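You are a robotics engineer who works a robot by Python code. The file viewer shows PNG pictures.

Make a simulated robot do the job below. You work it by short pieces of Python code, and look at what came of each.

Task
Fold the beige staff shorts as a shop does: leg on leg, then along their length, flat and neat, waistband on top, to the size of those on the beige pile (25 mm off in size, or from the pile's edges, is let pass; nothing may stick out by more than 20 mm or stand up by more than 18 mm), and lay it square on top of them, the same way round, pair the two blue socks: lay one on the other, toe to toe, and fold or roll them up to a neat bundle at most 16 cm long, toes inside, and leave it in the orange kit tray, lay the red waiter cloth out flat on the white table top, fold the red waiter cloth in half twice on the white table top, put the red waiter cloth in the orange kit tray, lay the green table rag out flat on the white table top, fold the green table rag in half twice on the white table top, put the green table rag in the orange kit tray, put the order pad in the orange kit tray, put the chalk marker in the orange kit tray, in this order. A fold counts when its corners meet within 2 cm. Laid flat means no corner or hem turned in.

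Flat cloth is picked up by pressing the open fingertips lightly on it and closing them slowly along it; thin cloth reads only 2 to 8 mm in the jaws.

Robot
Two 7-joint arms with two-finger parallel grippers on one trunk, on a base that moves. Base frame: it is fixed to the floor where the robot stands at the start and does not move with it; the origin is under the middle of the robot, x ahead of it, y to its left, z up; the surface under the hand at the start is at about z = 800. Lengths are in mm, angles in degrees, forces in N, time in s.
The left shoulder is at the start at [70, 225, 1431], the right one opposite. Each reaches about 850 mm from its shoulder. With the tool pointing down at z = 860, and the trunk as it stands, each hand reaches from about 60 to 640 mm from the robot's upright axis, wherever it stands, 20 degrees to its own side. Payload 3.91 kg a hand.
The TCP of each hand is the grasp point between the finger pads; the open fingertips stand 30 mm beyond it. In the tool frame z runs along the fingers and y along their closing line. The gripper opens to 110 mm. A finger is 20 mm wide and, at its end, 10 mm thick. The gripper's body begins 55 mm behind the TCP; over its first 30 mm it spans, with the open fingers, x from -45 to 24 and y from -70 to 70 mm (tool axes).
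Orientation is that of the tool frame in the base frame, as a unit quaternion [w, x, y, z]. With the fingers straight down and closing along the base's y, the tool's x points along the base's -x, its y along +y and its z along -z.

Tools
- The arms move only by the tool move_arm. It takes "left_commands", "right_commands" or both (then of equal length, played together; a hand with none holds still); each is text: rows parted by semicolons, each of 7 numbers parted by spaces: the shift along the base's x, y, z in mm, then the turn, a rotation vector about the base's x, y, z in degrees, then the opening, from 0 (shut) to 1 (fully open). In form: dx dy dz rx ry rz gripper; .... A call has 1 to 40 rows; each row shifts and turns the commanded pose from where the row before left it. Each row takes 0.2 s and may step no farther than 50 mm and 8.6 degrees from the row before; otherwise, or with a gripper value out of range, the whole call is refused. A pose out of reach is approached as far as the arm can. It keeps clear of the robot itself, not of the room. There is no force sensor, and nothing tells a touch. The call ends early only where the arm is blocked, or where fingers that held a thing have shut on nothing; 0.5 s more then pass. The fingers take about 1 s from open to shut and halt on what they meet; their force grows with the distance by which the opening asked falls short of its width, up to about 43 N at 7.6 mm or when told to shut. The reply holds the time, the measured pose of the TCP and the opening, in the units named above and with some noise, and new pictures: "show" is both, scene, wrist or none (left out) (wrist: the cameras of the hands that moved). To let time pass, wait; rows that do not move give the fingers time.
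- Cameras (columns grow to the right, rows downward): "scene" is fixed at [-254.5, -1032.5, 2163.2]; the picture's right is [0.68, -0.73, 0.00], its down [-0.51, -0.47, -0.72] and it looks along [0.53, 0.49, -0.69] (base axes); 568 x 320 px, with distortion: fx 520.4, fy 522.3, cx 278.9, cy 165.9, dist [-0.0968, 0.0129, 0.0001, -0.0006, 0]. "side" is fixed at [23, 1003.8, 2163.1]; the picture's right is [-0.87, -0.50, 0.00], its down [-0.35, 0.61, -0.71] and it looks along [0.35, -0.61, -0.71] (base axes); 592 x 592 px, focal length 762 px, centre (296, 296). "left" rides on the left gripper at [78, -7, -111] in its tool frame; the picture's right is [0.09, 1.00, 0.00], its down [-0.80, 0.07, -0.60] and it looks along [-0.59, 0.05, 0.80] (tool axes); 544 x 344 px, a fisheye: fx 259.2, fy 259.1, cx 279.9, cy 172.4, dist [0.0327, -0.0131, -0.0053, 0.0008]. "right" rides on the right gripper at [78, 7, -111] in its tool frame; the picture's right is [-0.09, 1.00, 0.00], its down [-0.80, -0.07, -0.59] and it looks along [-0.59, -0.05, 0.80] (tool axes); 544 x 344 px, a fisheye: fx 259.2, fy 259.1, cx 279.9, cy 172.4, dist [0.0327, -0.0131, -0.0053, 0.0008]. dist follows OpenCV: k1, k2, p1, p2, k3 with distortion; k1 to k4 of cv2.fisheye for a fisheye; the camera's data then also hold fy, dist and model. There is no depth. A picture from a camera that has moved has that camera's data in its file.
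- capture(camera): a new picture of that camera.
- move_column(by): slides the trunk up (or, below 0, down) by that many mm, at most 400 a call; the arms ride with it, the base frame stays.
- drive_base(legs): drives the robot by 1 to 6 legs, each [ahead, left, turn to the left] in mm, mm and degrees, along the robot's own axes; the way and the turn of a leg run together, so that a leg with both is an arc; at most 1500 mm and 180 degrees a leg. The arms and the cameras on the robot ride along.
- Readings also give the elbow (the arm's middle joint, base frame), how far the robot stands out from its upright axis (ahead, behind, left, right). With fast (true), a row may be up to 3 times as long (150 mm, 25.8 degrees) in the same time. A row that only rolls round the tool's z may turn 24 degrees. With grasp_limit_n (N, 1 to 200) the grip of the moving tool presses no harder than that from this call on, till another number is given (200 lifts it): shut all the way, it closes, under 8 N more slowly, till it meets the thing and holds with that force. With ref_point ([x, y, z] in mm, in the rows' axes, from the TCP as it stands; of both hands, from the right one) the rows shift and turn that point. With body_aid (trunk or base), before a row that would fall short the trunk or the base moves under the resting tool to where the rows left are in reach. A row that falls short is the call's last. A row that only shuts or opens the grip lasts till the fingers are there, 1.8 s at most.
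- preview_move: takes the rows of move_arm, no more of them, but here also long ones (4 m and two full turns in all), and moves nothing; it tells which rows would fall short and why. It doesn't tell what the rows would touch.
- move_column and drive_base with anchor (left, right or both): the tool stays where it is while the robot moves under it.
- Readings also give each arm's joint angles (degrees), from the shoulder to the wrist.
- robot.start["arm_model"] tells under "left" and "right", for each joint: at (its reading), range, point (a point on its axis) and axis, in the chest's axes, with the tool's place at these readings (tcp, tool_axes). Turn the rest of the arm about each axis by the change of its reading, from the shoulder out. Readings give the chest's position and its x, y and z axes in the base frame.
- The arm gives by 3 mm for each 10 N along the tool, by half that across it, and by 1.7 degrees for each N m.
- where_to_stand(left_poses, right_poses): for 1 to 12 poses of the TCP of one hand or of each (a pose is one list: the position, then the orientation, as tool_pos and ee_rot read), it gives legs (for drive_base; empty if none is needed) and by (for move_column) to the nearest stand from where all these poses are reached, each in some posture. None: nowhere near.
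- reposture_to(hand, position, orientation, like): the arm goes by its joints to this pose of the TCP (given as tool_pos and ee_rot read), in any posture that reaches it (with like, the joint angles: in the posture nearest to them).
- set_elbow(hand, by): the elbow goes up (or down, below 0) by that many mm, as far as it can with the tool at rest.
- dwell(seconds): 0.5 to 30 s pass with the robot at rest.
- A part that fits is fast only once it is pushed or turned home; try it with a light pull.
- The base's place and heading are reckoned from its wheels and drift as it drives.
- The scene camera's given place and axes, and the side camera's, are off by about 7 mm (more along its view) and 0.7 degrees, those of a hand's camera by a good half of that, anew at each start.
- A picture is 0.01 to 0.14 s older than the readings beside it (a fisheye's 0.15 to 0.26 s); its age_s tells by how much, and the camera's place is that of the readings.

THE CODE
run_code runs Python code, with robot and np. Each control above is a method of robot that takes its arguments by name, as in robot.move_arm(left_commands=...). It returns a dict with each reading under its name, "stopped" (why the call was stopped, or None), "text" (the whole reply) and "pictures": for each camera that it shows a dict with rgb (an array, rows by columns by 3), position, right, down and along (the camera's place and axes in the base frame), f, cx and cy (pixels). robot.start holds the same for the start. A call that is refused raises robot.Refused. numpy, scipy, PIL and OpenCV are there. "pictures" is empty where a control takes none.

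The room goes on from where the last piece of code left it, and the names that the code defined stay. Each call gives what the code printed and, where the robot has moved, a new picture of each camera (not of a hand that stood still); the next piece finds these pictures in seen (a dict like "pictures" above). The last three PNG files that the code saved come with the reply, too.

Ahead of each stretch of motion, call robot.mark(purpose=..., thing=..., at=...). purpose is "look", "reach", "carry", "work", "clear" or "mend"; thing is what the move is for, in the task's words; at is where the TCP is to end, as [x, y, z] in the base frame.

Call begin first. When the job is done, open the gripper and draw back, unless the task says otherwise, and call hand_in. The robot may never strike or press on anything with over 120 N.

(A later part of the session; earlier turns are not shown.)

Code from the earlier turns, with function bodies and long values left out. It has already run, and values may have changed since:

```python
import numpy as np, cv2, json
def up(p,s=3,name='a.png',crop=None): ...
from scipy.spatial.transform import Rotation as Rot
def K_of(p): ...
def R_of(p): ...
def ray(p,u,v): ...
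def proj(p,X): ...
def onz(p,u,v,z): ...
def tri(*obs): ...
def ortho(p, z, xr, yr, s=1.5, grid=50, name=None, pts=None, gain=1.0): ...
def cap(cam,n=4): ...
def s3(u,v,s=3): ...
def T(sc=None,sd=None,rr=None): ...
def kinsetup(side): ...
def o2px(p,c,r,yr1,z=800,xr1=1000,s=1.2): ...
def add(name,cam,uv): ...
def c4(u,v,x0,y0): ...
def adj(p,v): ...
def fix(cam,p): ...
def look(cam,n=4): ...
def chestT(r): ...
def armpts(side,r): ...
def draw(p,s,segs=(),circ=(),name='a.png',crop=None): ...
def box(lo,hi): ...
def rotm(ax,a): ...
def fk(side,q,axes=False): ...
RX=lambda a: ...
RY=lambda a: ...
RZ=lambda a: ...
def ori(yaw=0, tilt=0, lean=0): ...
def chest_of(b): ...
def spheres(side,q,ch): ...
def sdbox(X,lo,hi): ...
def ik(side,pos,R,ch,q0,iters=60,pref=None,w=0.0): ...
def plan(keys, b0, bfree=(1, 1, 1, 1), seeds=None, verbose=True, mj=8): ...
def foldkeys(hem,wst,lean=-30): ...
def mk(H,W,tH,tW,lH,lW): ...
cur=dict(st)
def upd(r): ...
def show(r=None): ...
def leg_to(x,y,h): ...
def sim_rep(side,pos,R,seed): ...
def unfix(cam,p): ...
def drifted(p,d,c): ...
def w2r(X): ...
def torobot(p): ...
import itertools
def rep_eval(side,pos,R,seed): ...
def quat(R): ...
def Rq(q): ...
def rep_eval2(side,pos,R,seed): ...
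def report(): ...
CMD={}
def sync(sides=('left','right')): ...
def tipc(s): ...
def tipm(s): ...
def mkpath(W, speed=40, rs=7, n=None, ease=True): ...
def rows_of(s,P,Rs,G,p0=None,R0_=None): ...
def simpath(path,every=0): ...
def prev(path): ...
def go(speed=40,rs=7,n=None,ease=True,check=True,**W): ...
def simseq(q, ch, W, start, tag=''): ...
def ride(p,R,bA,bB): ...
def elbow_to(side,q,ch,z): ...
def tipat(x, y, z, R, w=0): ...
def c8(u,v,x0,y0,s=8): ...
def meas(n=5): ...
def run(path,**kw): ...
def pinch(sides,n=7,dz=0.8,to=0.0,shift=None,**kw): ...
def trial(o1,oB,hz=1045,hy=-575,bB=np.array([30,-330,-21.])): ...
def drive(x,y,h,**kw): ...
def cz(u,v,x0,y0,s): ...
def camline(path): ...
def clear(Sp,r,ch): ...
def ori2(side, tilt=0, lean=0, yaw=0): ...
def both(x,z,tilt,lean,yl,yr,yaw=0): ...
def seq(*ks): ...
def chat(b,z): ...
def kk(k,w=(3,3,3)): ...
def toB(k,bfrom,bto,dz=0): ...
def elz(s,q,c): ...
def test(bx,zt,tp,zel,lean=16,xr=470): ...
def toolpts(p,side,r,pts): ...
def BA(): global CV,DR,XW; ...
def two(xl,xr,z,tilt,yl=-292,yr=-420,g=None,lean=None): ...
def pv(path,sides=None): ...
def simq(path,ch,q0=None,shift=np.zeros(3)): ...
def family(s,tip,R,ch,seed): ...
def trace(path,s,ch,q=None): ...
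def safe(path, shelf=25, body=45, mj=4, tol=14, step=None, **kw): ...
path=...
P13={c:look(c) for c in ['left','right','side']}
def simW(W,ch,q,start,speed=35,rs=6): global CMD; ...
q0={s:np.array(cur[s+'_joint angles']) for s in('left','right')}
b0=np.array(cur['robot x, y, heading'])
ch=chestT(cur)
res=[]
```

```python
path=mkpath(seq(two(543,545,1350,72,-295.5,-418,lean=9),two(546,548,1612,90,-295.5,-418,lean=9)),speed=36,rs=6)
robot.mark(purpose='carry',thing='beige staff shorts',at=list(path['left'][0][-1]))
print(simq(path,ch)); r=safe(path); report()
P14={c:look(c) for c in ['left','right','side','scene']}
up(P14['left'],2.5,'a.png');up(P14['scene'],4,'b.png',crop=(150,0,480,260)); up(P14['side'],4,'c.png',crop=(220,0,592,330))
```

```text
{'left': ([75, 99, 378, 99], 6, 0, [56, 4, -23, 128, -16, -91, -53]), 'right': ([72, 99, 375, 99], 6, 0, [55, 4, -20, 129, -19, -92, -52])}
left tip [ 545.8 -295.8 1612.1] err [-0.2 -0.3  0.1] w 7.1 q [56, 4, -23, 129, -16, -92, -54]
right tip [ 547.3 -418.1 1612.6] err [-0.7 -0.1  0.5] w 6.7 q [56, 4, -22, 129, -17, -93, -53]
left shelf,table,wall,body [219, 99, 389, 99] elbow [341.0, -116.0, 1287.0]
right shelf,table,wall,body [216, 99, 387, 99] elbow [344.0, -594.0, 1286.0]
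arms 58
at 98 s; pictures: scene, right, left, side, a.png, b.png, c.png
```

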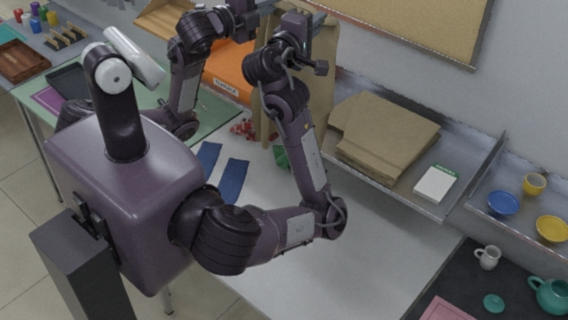

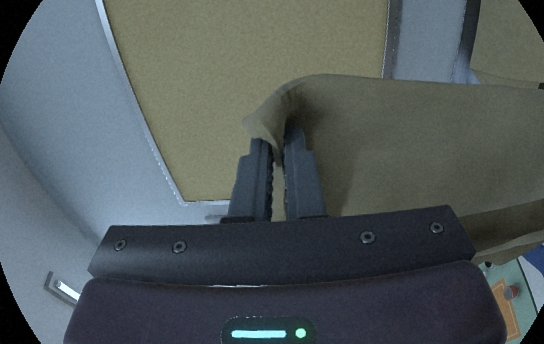

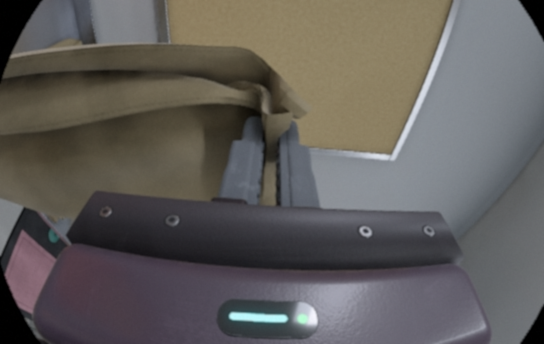

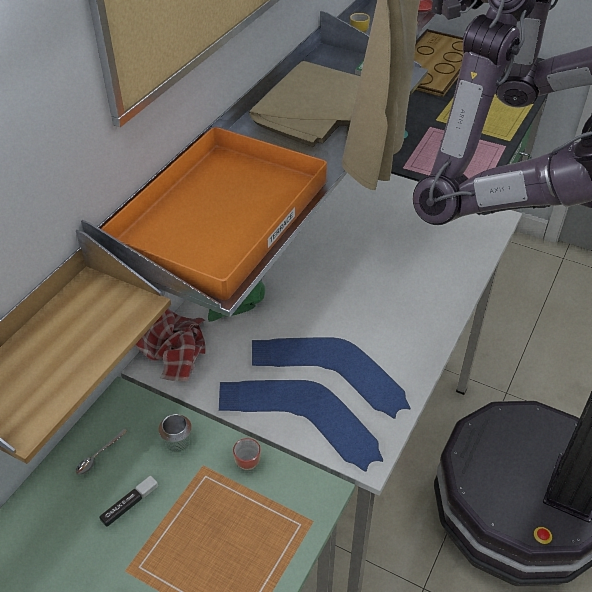

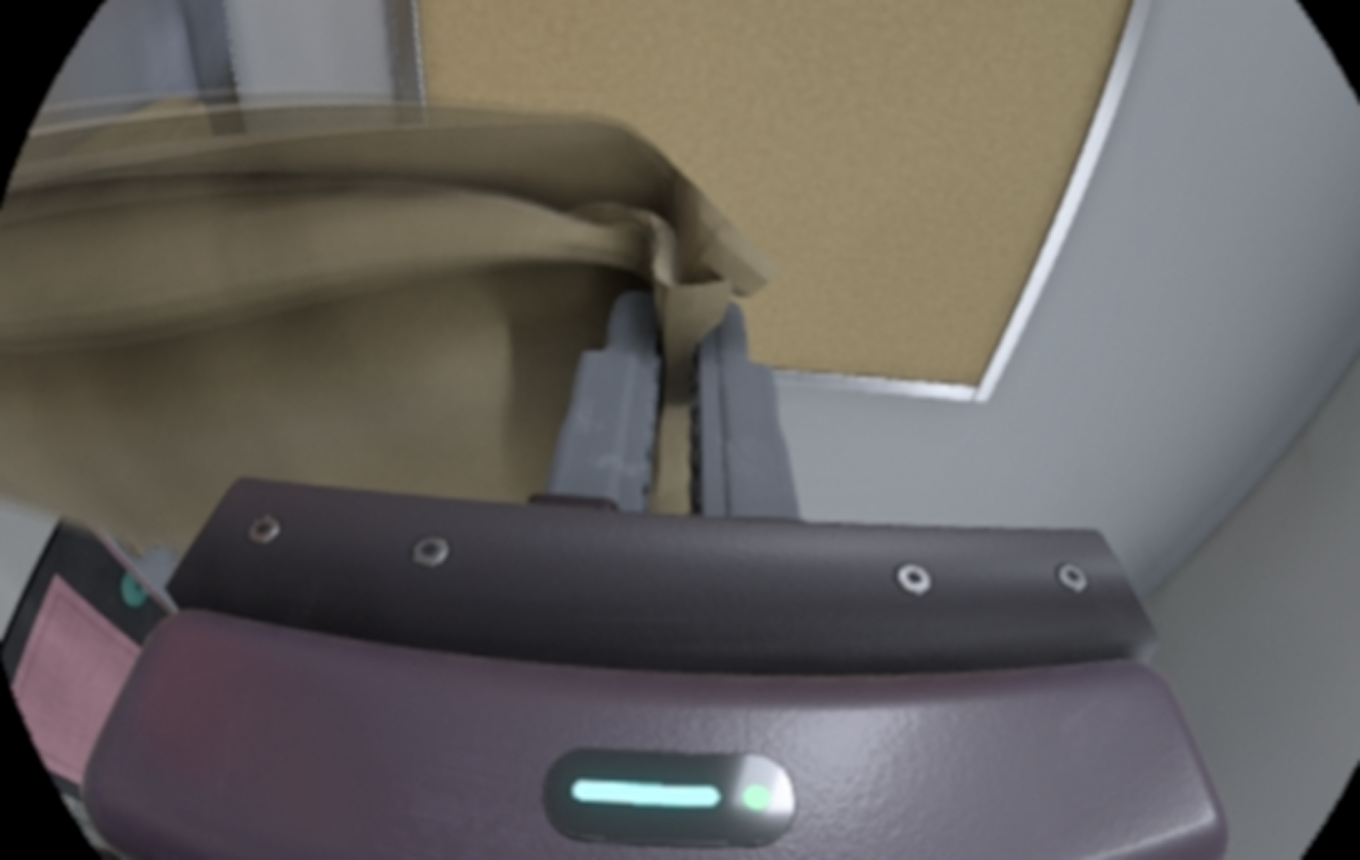

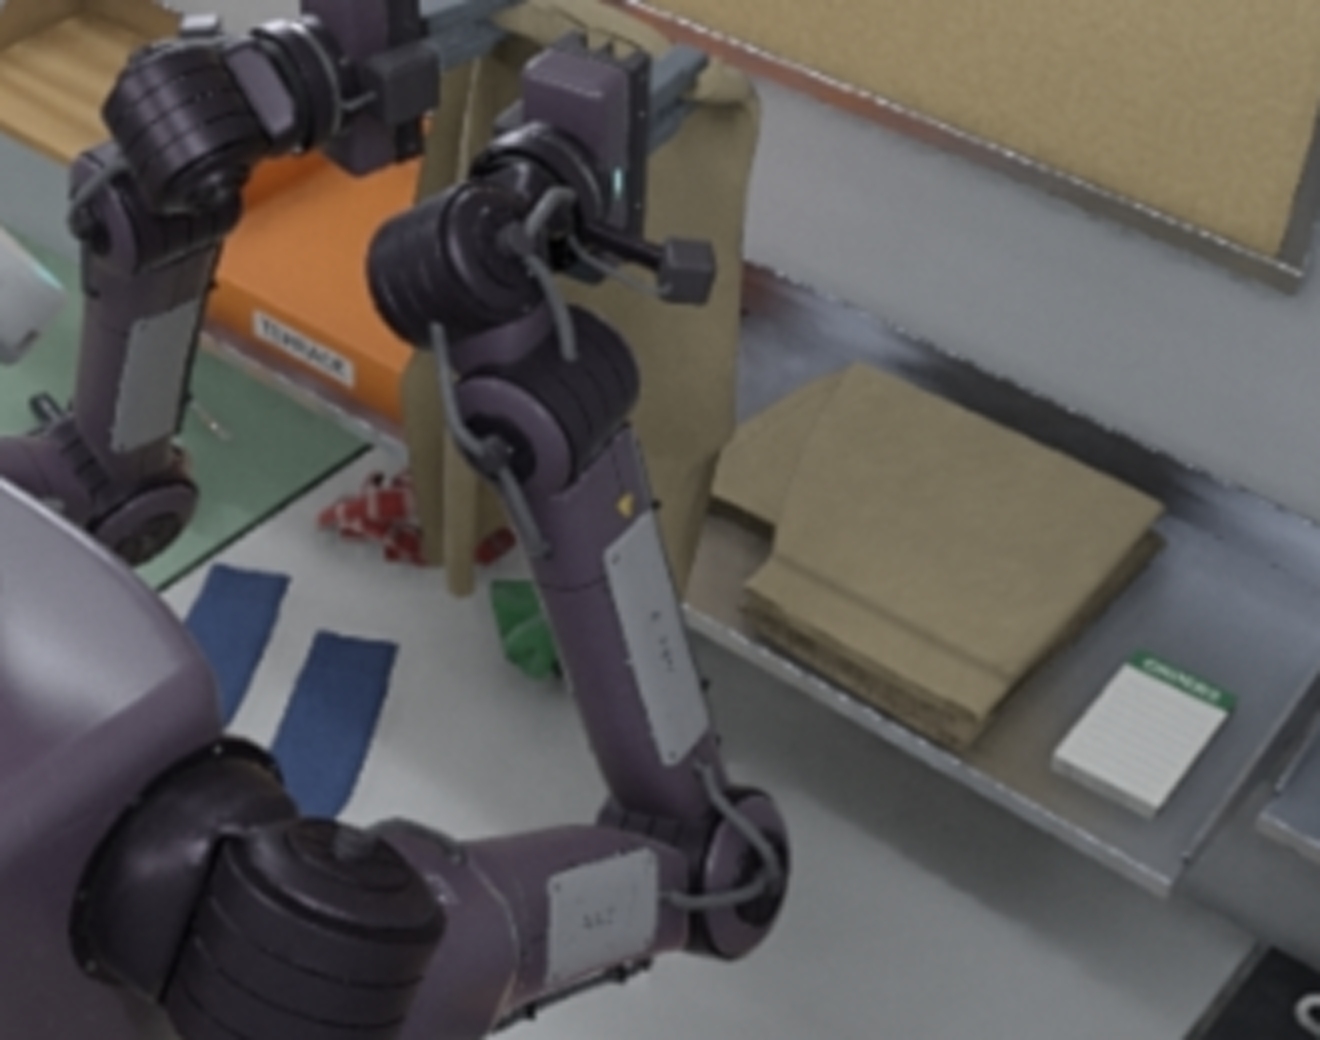

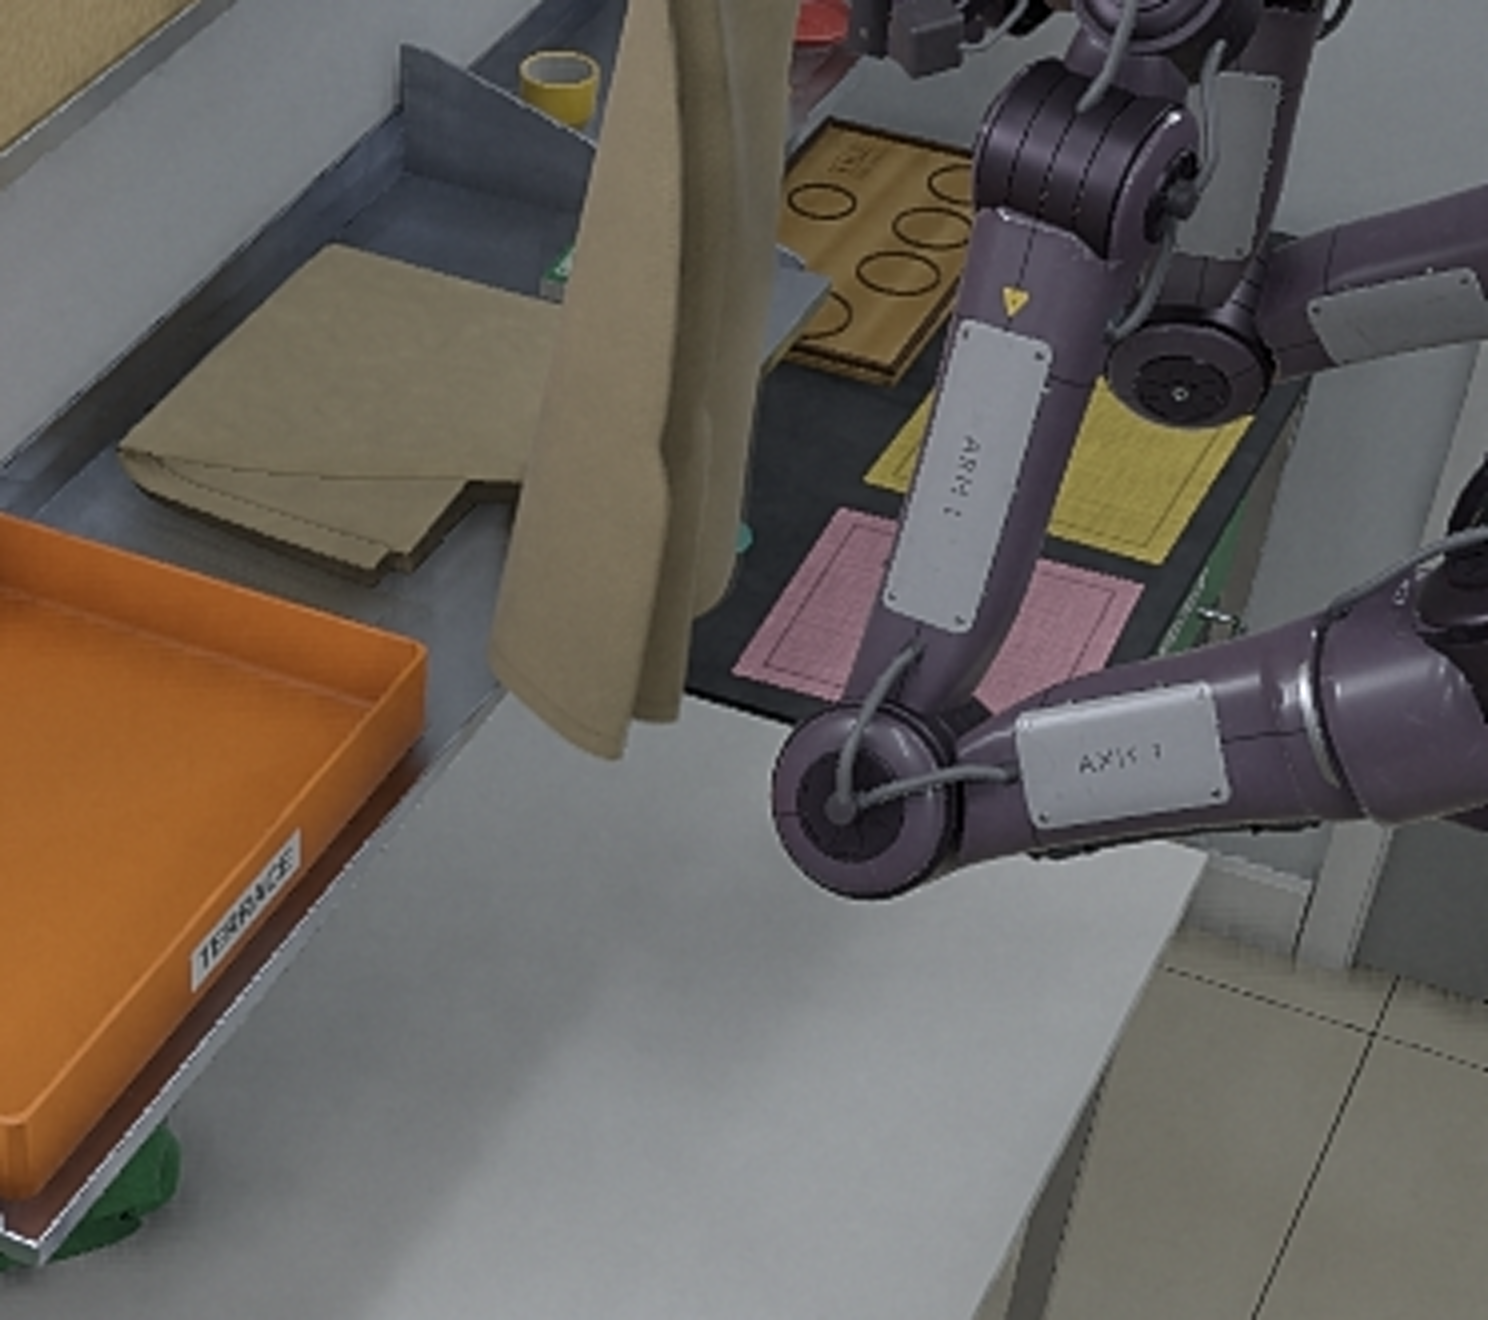

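```python
def clear(Sp,r,ch):
    c,Rc=ch; L_=(Sp-c)@Rc
    shelf=np.minimum(sdbox(Sp,(600,-790,1136),(930,230,1156)),sdbox(Sp,(620,-205,1150),(930,215,1213)))-r
    table=sdbox(Sp,(276,-1500,700),(930,1200,800))-r
    wall=905-Sp[:,0]-r
    body=np.minimum(sdbox(L_,(-150,-125,-220),(110,125,120)),sdbox(L_,(-80,-115,100),(140,115,430)))-r; body[:2]=99
    table[-1]=99
    return shelf,table,wall,body
def grip2(x,yr,z,tilt,lean=9,yaw=2,g=None):
    d=RZ(yaw)@np.array([-2,122.3,0])
    return {'left':((x+d[0],yr+d[1],z),ori2('left',tilt,lean,yaw),g),'right':((x,yr,z),ori2('right',tilt,lean,yaw),g)}
q0={s:np.array(cur[s+'_joint angles']) for s in('left','right')}; b0=np.array(cur['robot x, y, heading'])
for bE in [(36,-528,2)]:
    bE=np.array(bE,float); l={s:ride(tipc(s),CMD[s][1],b0,bE) for s in q0}; print([l[s][0].round(0) for s in l]); chE=chat(bE,1438)
    o,q,l=simW(seq(grip2(585,-579,1420,80),grip2(640,-578,1310,74),grip2(750,-575,1275,72),grip2(850,-571,1330,75),grip2(878,-570,1450,80)),chE,q0,l); print('drag',o)
    o,q,l=simW(seq(grip2(878,-570,1525,80)),chE,q,l); print('up',o)
    o,q,l=simW(seq(grip2(878,-570,1430,75),grip2(800,-573,1375,68),grip2(720,-577,1290,62),grip2(685,-579,1210,58)),chE,q,l); print('fold',o)
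```

```text
[array([ 563., -451., 1612.]), array([ 568., -574., 1612.])]
drag {'left': ([71, 99, 62, 99], 8, 0, [80, 19, -62, 66, -17, -40, -14]), 'right': ([71, 99, 55, 99], 7, 0, [76, 20, -54, 67, -17, -40, -22])}
up {'left': ([239, 99, 62, 99], 38, 0, [87, 15, -56, 61, -26, -41, -14]), 'right': ([241, 99, 55, 99], 39, 0, [83, 16, -48, 62, -26, -42, -21])}
fold {'left': ([48, 99, 61, 99], 39, 0, [53, 35, -61, 105, -31, -59, 5]), 'right': ([45, 99, 54, 99], 37, 0, [45, 36, -51, 106, -30, -58, -3])}
at 98 s; pictures: none, as the robot has not moved
```

```python
robot.mark(purpose='carry',thing='beige staff shorts',at=[535,-449,1612])
r=drive(36,-528,2); print(tipm('left'),tipm('right'))
r=upd(robot.dwell(seconds=1.0))
P15={c:look(c,2) for c in ['left','right','side','scene']}
def overlay(p,s,crop,name,extra=()):
    segs=[]
    for sd in('left','right'):
        t=np.array(cur[sd+'_tool_pos']); R=Rq(cur[sd+'_ee_rot']); w=cur[sd+'_grip_width']/2
        for sg in(1,-1):
            c=[t+R@np.array([x,sg*y,30]) for x,y in((-10,w),(10,w),(10,w+10),(-10,w+10))]; segs+=[(c[i],c[(i+1)%4]) for i in range(4)]
        c=[t+R@np.array([x,y,-55]) for x,y in((24,70),(24,-70))]; segs+=[(c[0],c[1])]
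    draw(p,s,segs+list(extra),(),name,crop)
overlay(P15['scene'],4,(230,0,500,260),'a.png'); overlay(P15['side'],4,(220,0,592,280),'b.png'); up(P15['left'],2.5,'c.png')
```

```text
left [532.6, -448.6, 1612.0] w 7.1 q [56.1, 4.0, -22.9, 128.8, -15.7, -92.3, -53.4]
right [536.5, -579.6, 1611.7] w 6.7 q [55.8, 4.5, -21.7, 129.4, -17.4, -92.7, -52.4]
base [31.1, -525.8, 1.9] chest [37.2, -524.4, 1438.4] t 100.4
[ 562.33079299 -452.60997907 1611.99598198] [ 566.03501026 -574.33987861 1611.81954821]
at 106 s; pictures: scene, right, left, side, a.png, b.png, c.png
```

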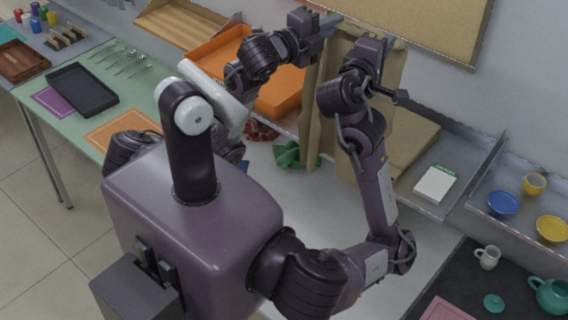

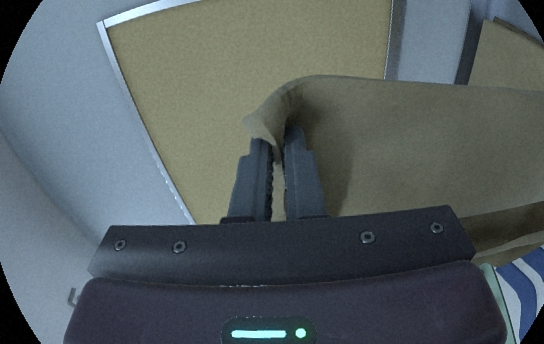

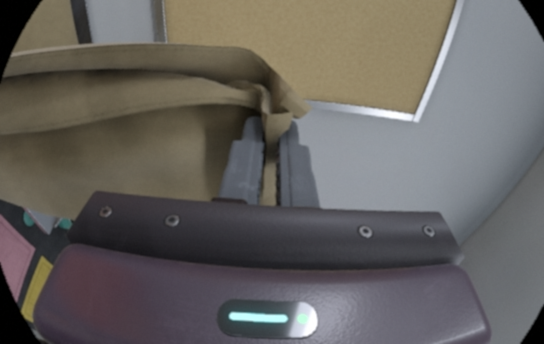

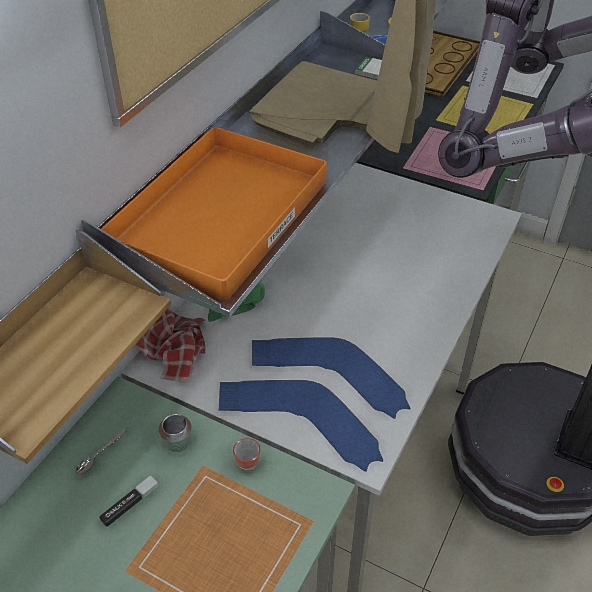

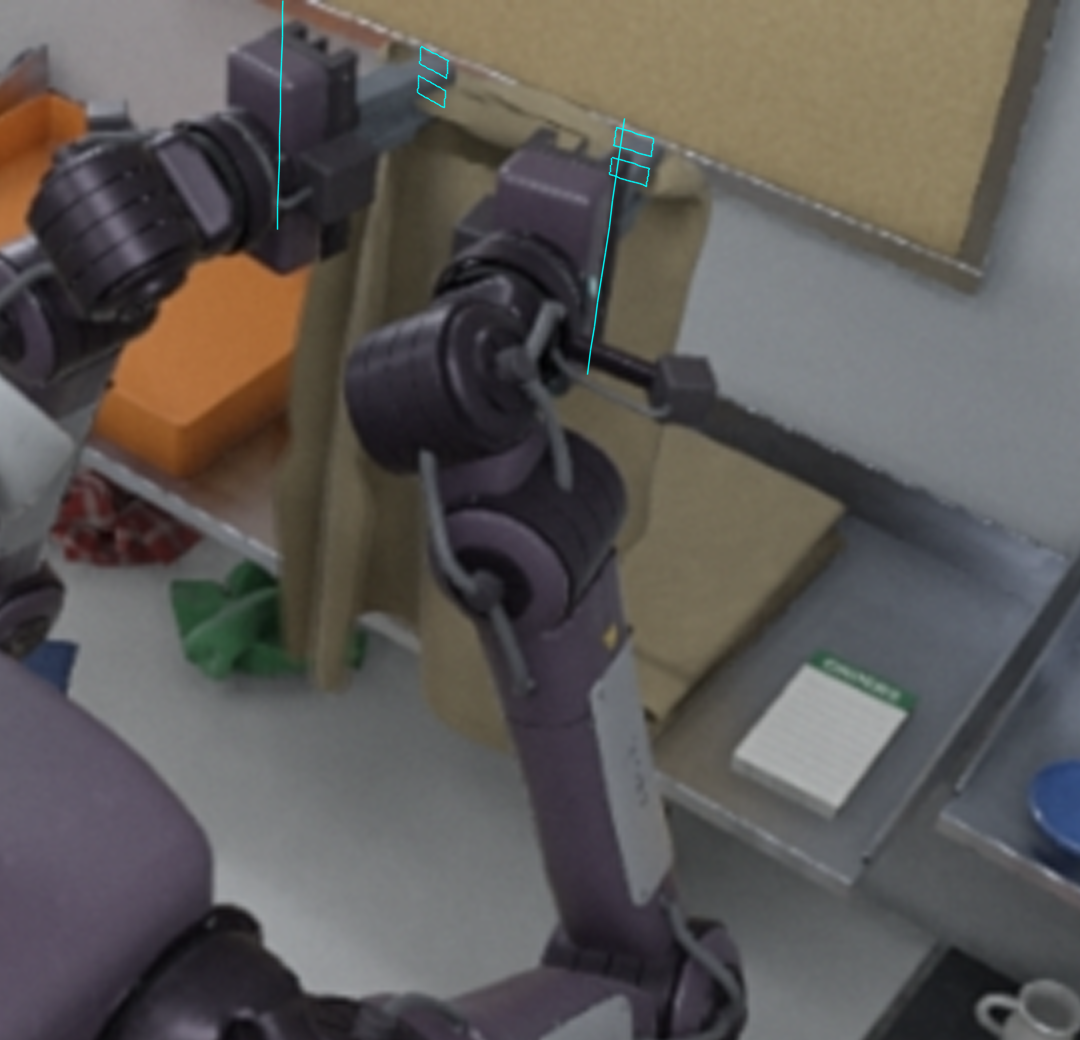

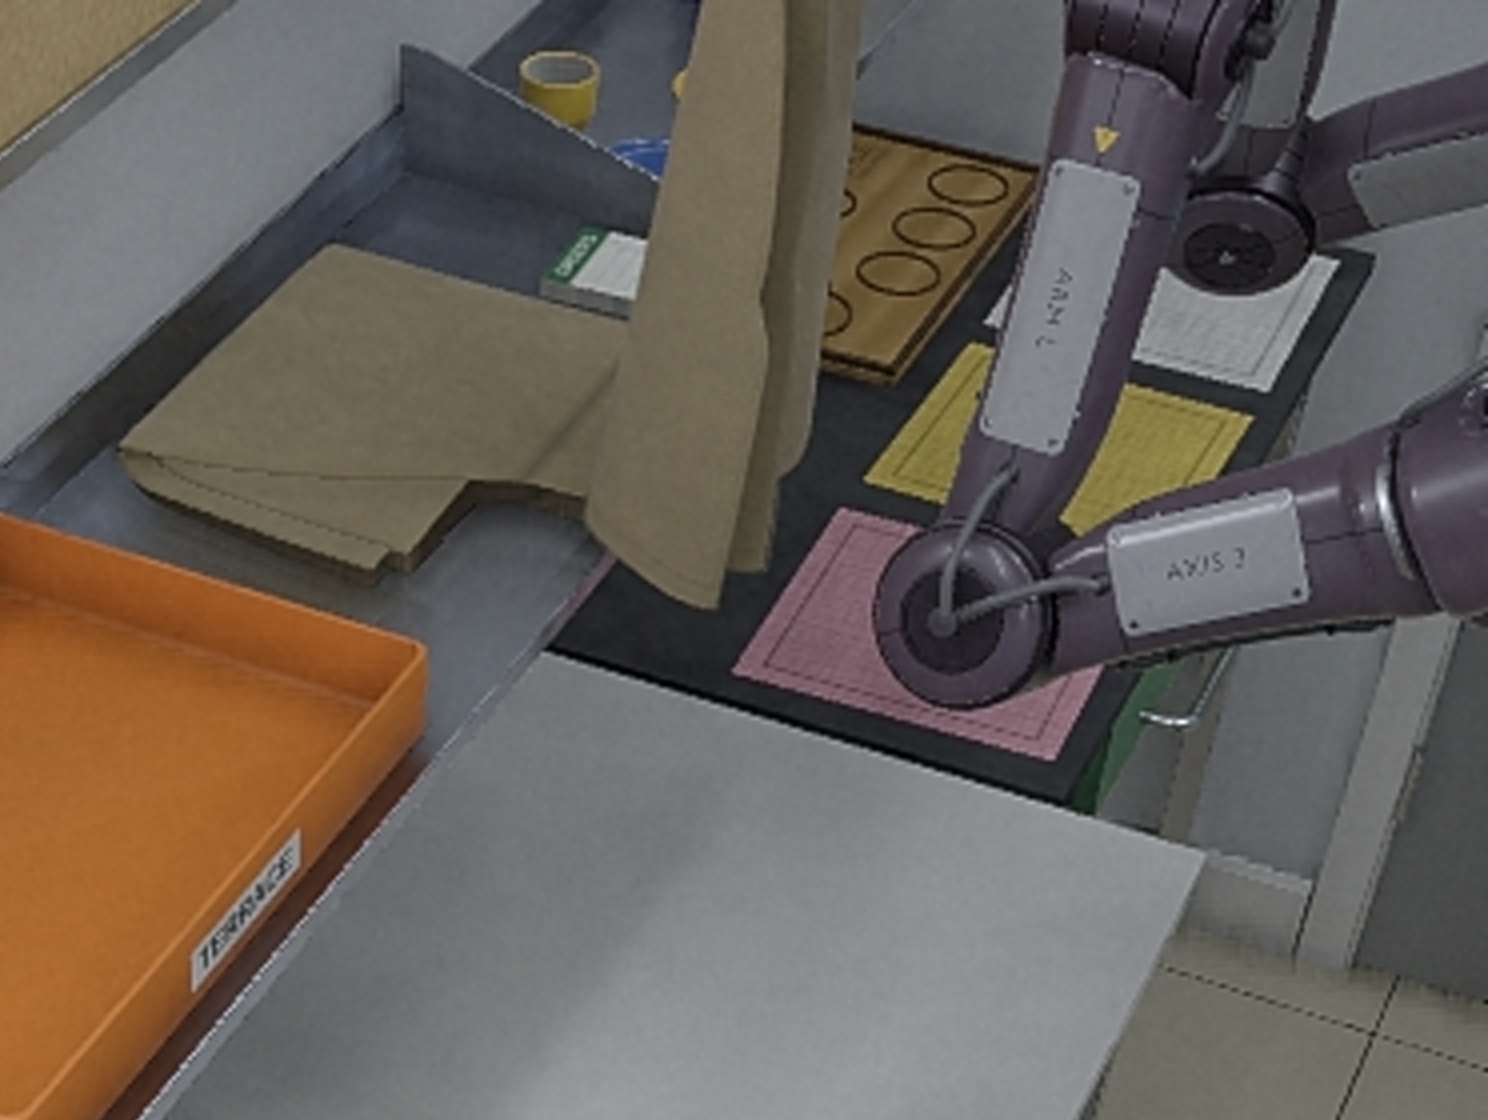

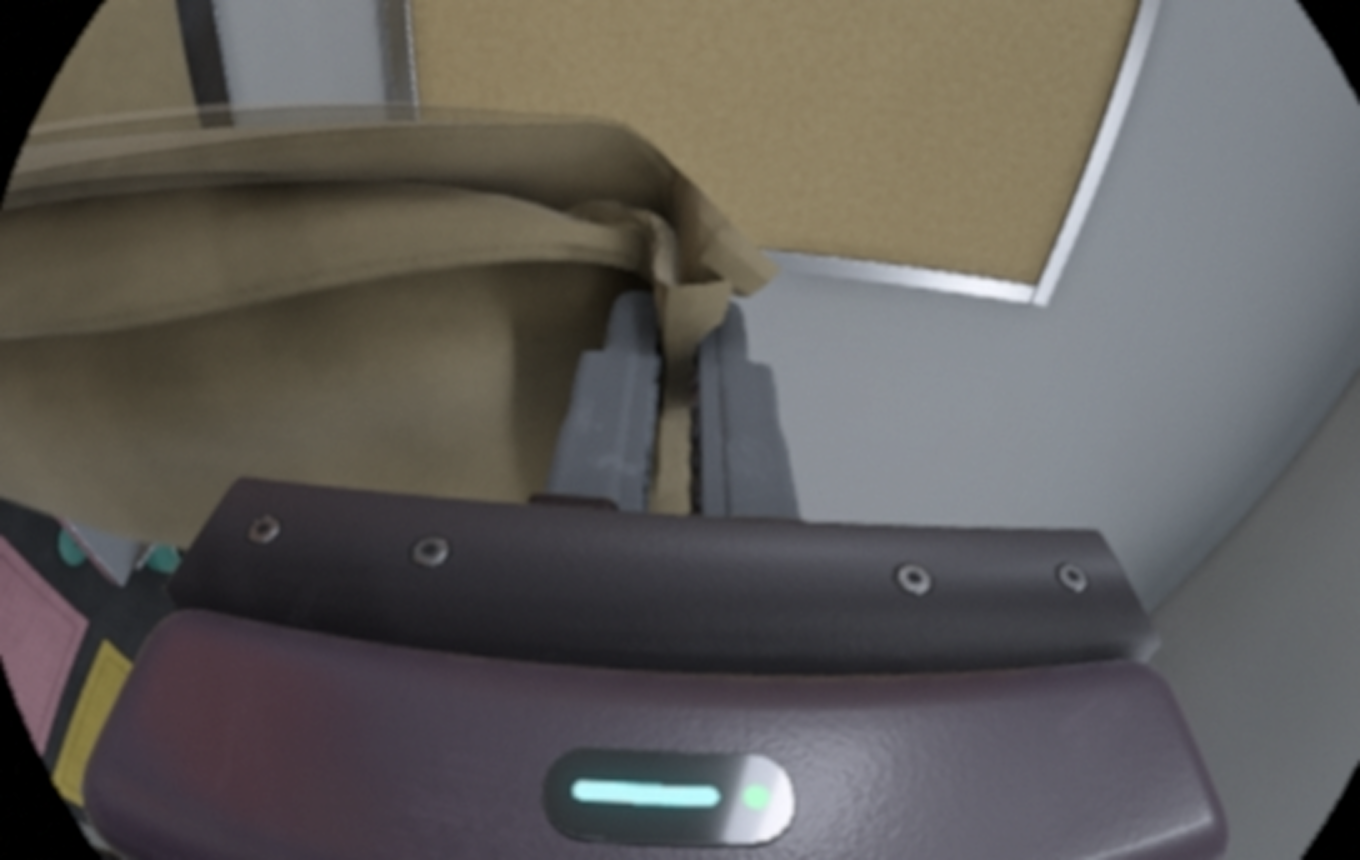

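```python
import time
report()
```

```text
left shelf,table,wall,body [213, 99, 378, 99] elbow [352.0, -274.0, 1287.0]
right shelf,table,wall,body [201, 99, 373, 99] elbow [367.0, -754.0, 1286.0]
arms 58
at 106 s; pictures: none, as the robot has not moved
```

```python
ps=look('scene'); pd=look('side')
overlay(ps,3,(200,0,568,320),'a.png')
up(pd,2,'b.png')
show()
```

```text
left [532.2, -446.5, 1611.6] w 7.1 q [56.1, 4.1, -22.9, 128.9, -15.6, -92.3, -53.3]
right [536.3, -577.4, 1611.8] w 6.7 q [55.8, 4.6, -21.7, 129.4, -17.4, -92.7, -52.4]
base [31.1, -525.7, 2.0] chest [37.0, -522.7, 1438.4] t 102.0
at 106 s; pictures: a.png, b.png
```

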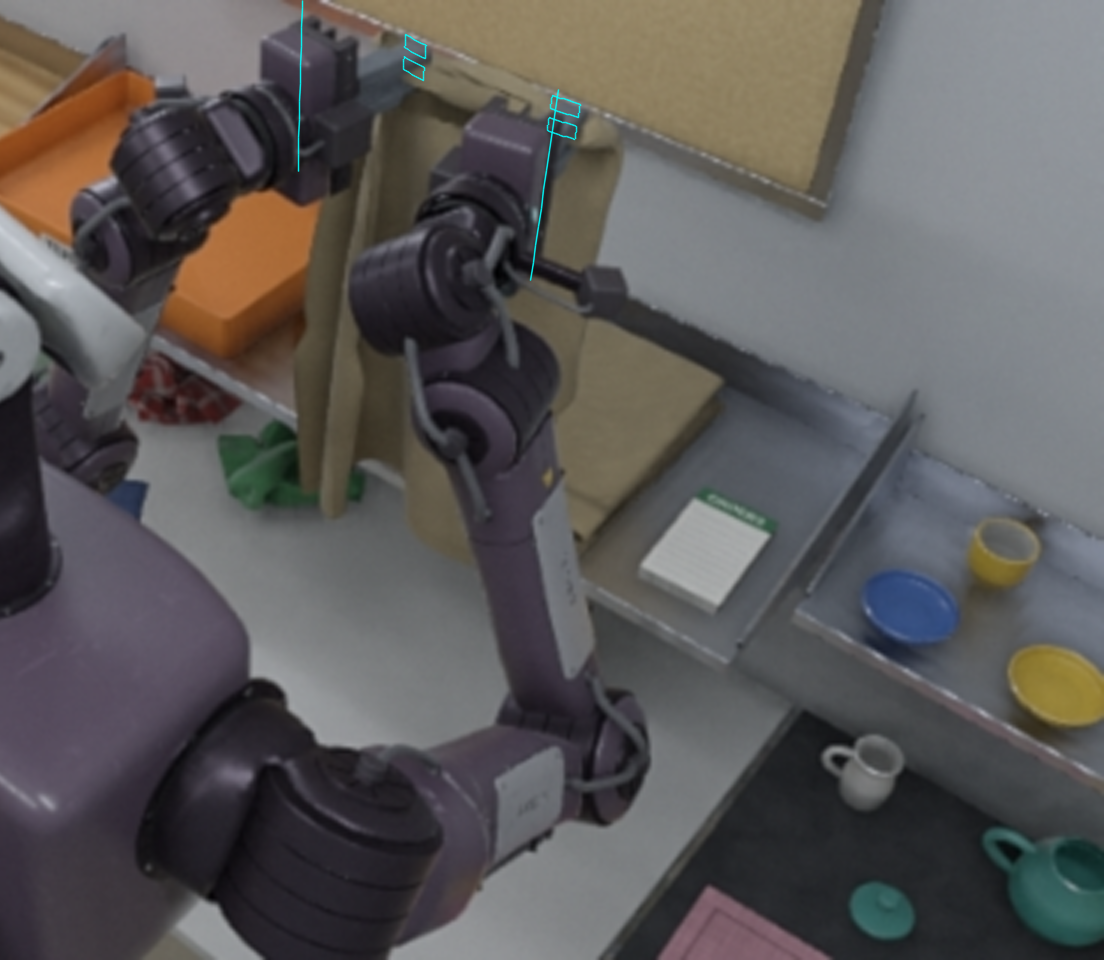

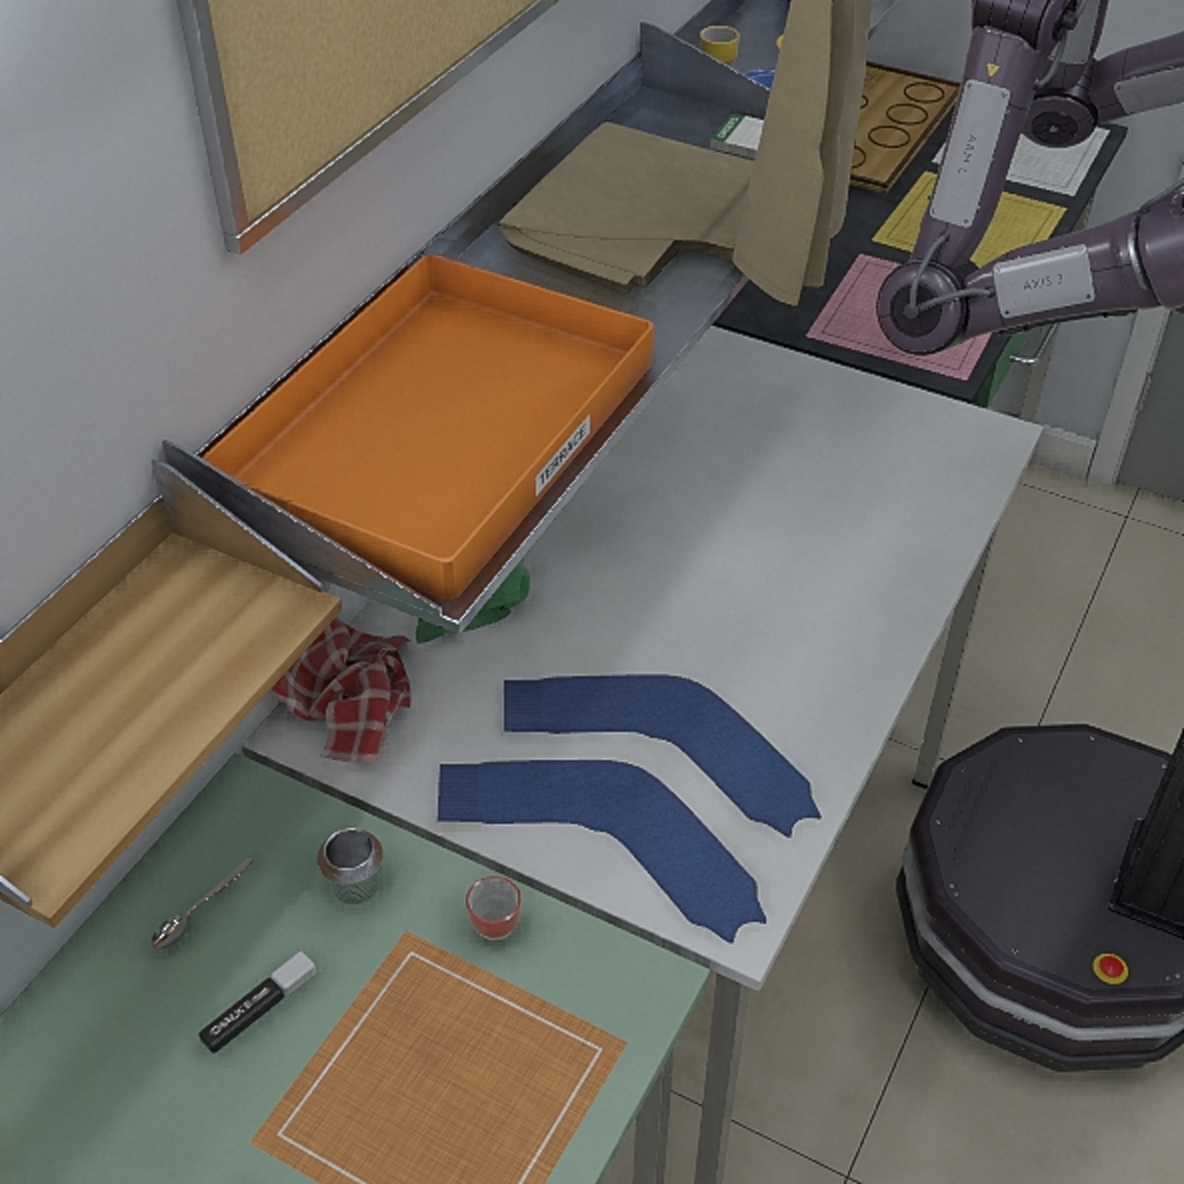

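```python
robot.mark(purpose='carry',thing='beige staff shorts',at=[822,-560,1338])
W=seq(grip2(585,-573,1420,80),grip2(640,-572,1310,74),grip2(750,-569,1275,72),grip2(850,-565,1330,75))
path=mkpath(W,speed=[40,32,26,26],rs=6)
print(simq(path,chestT(cur)))
r=safe(path)
ps=look('scene'); pd=look('side')
overlay(ps,3,(200,0,568,320),'a.png')
overlay(pd,4,(220,0,480,200),'b.png')
```

```text
{'left': ([71, 99, 89, 99], 9, 0, [70, 23, -66, 73, -11, -41, -14]), 'right': ([71, 99, 82, 99], 8, 0, [65, 23, -58, 74, -10, -40, -21])}
left tip [ 843.3 -440.5 1329.4] err [-0.5  2.5 -0.8] w 6.9 q [67, 24, -62, 76, -10, -42, -18]
right tip [ 849.8 -562.8 1329.9] err [-0.2  2.1 -0.2] w 6.9 q [65, 24, -58, 76, -10, -41, -21]
at 112 s; pictures: scene, right, left, side, a.png, b.png
```

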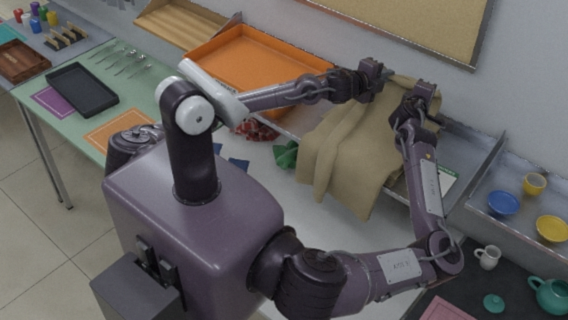

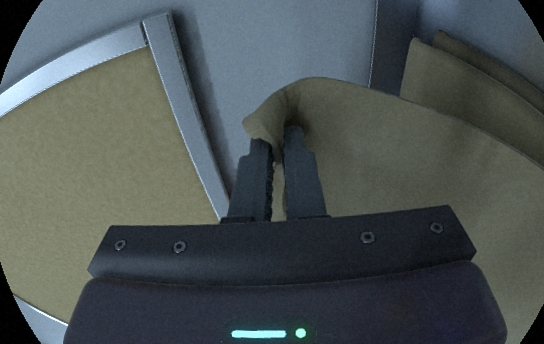

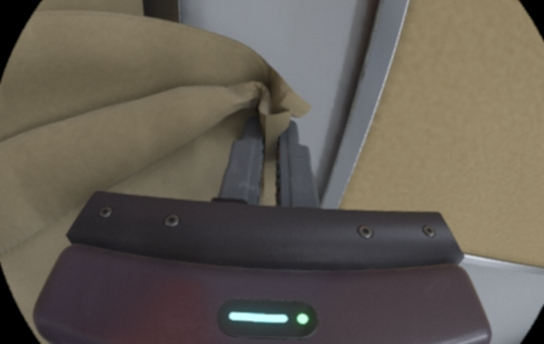

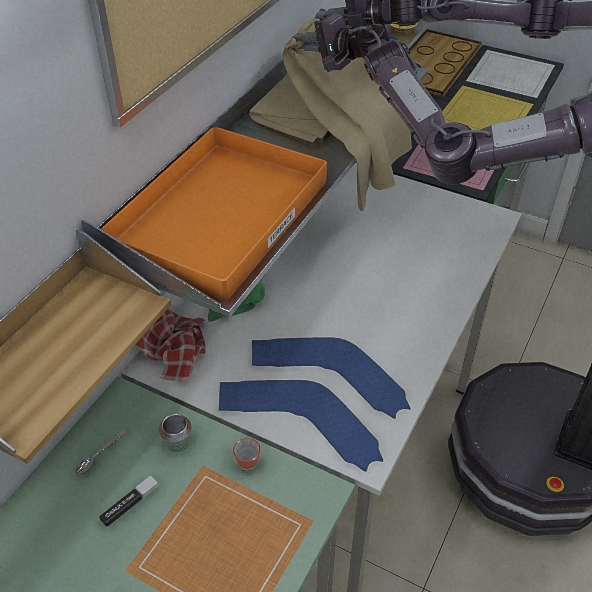

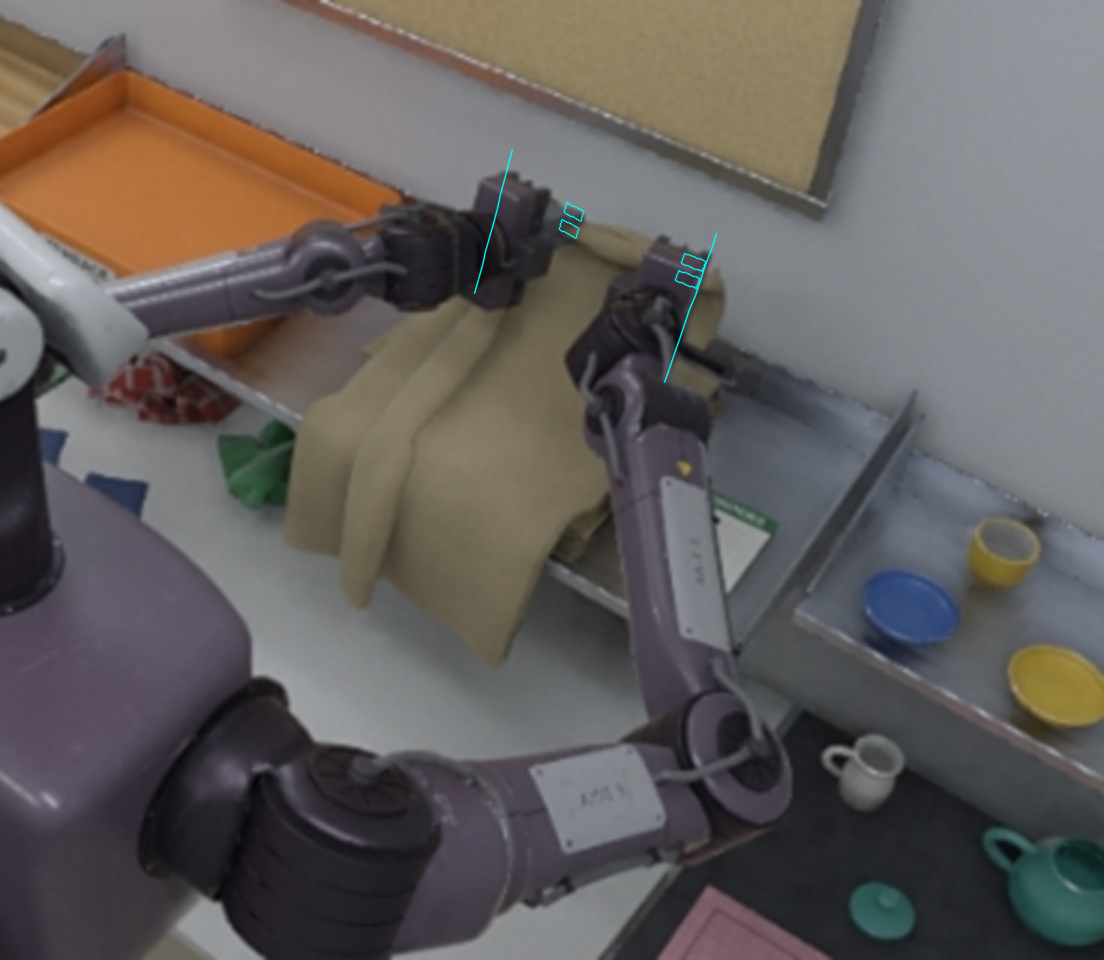

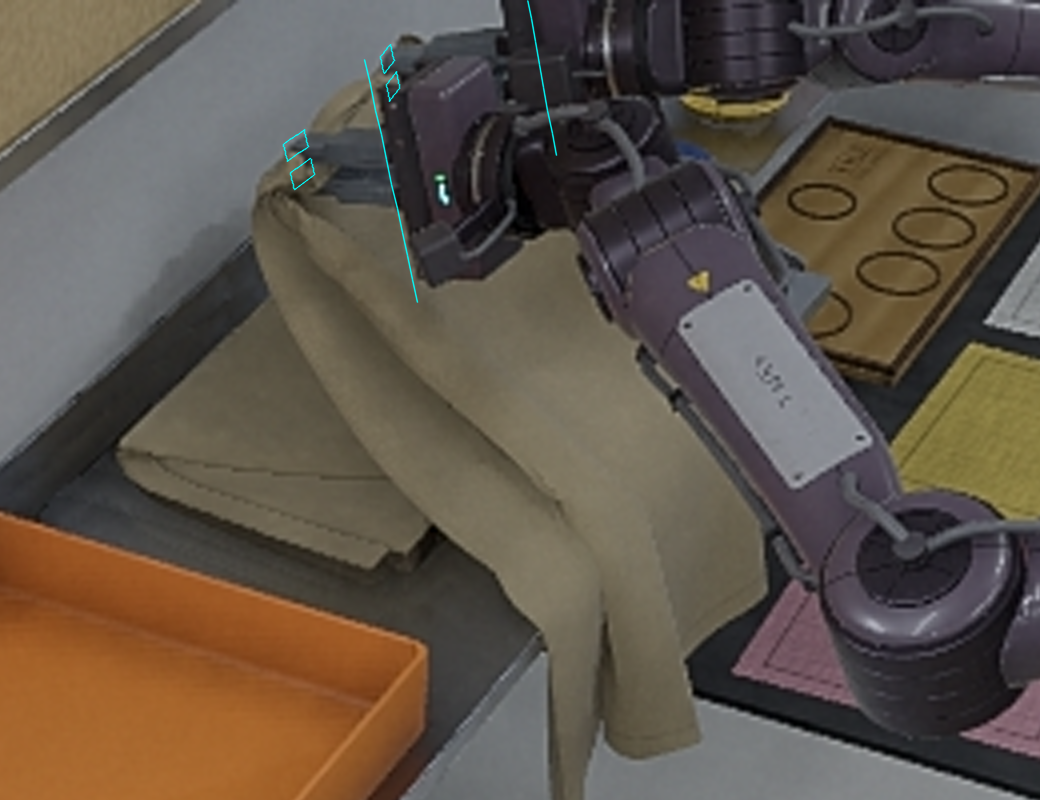

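```python
import scipy.sparse as sp, scipy.sparse.linalg as spl
from scipy.optimize import minimize
def sheet(nu=15,nv=24):
    V=[]
    for j in range(nv):
        t=j/(nv-1)
        ul=np.interp(t,[0,.58,1],[0,0,30]); ur=np.interp(t,[0,.5,1],[193,272,292])
        for i in range(nu):
            s=i/(nu-1); V.append((ul+(ur-ul)*s,t*(483-25*s)))
    F=[]
    for j in range(nv-1):
        for i in range(nu-1):
            a=j*nu+i
            F+= [(a,a+1,a+nu+1),(a,a+nu+1,a+nu)] if (i+j)%2 else [(a,a+1,a+nu),(a+1,a+nu+1,a+nu)]
    return np.array(V),np.array(F)
def prep(V,F):
    E={}
    for f in F:
        for k in range(3): E.setdefault(tuple(sorted((f[k],f[(k+1)%3]))),[]).append(f[(k+2)%3])
    ed=np.array(list(E)); L0=np.linalg.norm(V[ed[:,0]]-V[ed[:,1]],axis=1)
    cr=lambda a,b:a[...,0]*b[...,1]-a[...,1]*b[...,0]
    A=abs(cr(V[F[:,1]]-V[F[:,0]],V[F[:,2]]-V[F[:,0]]))/2; m=np.zeros(len(V)); np.add.at(m,F.ravel(),np.repeat(A/3,3))
    rows=[];cols=[];vals=[];n=0
    cot=lambda a,b:a@b/abs(cr(a,b))
    for (a,b),o in E.items():
        if len(o)==2:
            c,d=o; e0=V[b]-V[a];e1=V[c]-V[a];e2=V[d]-V[a];e3=V[c]-V[b];e4=V[d]-V[b]
            c01,c02,c03,c04=cot(e0,e1),cot(e0,e2),cot(-e0,e3),cot(-e0,e4)
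            K=np.array([c03+c04,c01+c02,-c01-c03,-c02-c04])*np.sqrt(3/((abs(cr(e0,e1))+abs(cr(e0,e2)))/2))
            rows+=[n]*4; cols+=[a,b,c,d]; vals+=list(K); n+=1
    B=sp.csr_matrix((vals,(rows,cols)),shape=(n,len(V)))
    D=sp.csr_matrix((np.tile([1,-1],len(ed)),(np.repeat(np.arange(len(ed)),2),ed.ravel())),shape=(len(ed),len(V)))
    return ed,L0,m,(B.T@B).tocsr(),D
SV,SF=sheet(); ed,L0,ms,QB,DD=prep(SV,SF)
def hang(roll,Lb,X0=None,ks=2e5,seed=-1):
    kb=Lb**3/3
    fixd=((abs(SV[:,0]-33)<12)|(abs(SV[:,0]-155)<13))&(SV[:,1]<43)
    v=SV[:,1]-42; u=SV[:,0]-94; r=15
    th=np.clip(v/r,0,np.pi/2)
    X=np.stack([np.where(v<0,v,r*np.sin(th)),u,-r*(1-np.cos(th))-np.maximum(v-r*np.pi/2,0)],1)
    X[:,0]+=seed*np.maximum(SV[:,0]-155,0)**2/300*(SV[:,1]>60)
    Rr=Rot.from_euler('x',roll,degrees=True).as_matrix(); X=X@Rr.T
    if X0 is not None: X[~fixd]=X0[~fixd]
    fr=~fixd
    for it in range(400):
        d=DD@X; l=np.linalg.norm(d,axis=1); n=d/l[:,None]
        g=DD.T@(ks*(l-L0)[:,None]*n)+kb*(QB@X); g[:,2]+=ms
        t=np.maximum(1-L0/l,0)
        Hb=ks*(n[:,:,None]*n[:,None,:]*(1-t)[:,None,None]+t[:,None,None]*np.eye(3))
        D3=sp.kron(DD,sp.eye(3)).tocsr(); H=D3.T@sp.bsr_matrix((Hb,np.arange(len(l)),np.arange(len(l)+1)))@D3+kb*sp.kron(QB,sp.eye(3))+sp.diags(np.repeat(ms,3)*0.01)
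        f3=np.repeat(fr,3); dx=np.zeros(X.size); dx[f3]=-spl.spsolve(H.tocsr()[f3][:,f3].tocsc(),g.ravel()[f3]); dx=dx.reshape(-1,3)
        en=lambda X:ks/2*((np.linalg.norm(DD@X,axis=1)-L0)**2).sum()+kb/2*(X*(QB@X)).sum()+ms@X[:,2]
        e0=en(X); a=1
        while en(X+a*dx)>e0 and a>1e-4: a/=2
        X=X+a*dx
        if abs(dx).max()<0.03: break
    return X
def curl(X,nu=15):
    h=X[-nu:]; d=np.diff(h,axis=0); return np.degrees(np.arctan2(-d[:,0],d[:,1])).round().astype(int)
t0=time.time()
for Lb in (20,30,45):
    X=None
    for roll in (0,8,14):
        X=hang(roll,Lb,X,ks=3e4); print(Lb,roll,curl(X),X[-1].round(),X[-15].round(),round(time.time()-t0))
```

```text
20 0 [ -6  -8 -12 -16 -21 -22 -16  -6  16  32  51  58  63  63] [ -48.  143. -431.] [  -4.  -75. -443.] 1
20 8 [-22 -25 -29 -31 -28 -20   7  31  67  88 108 115 118 119] [ -64.   93. -425.] [   3.  -17. -448.] 3
20 14 [-29 -29 -26 -20   0  18  52  77 108 126 143 149 153 154] [ -57.   58. -420.] [  21.   24. -447.] 5
30 0 [ 3  3  3  3  3  3  2  1 -1 -2 -4 -5 -6 -6] [   6.  185. -425.] [   5.  -77. -442.] 6
30 8 [ 20  19  18  15   8   2 -11 -19 -31 -37 -42 -44 -45 -45] [  53.  200. -407.] [  -2.  -28. -447.] 7
30 14 [ 27  26  21  15  -1 -12 -31 -42 -55 -61 -66 -67 -66 -66] [  79.  180. -400.] [ -20.   -3. -445.] 8
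45 0 [3 3 3 3 3 3 3 3 3 3 2 2 2 2] [  -0.  183. -425.] [  12.  -80. -441.] 9
45 8 [8 8 8 8 8 7 7 6 6 5 4 4 4 4] [ -11.  224. -403.] [  18.  -34. -445.] 9
45 14 [15 15 15 15 14 14 12 12 10 10  9  8  7  7] [ -27.  241. -388.] [  25.  -11. -443.] 10
at 112 s; pictures: none, as the robot has not moved
```

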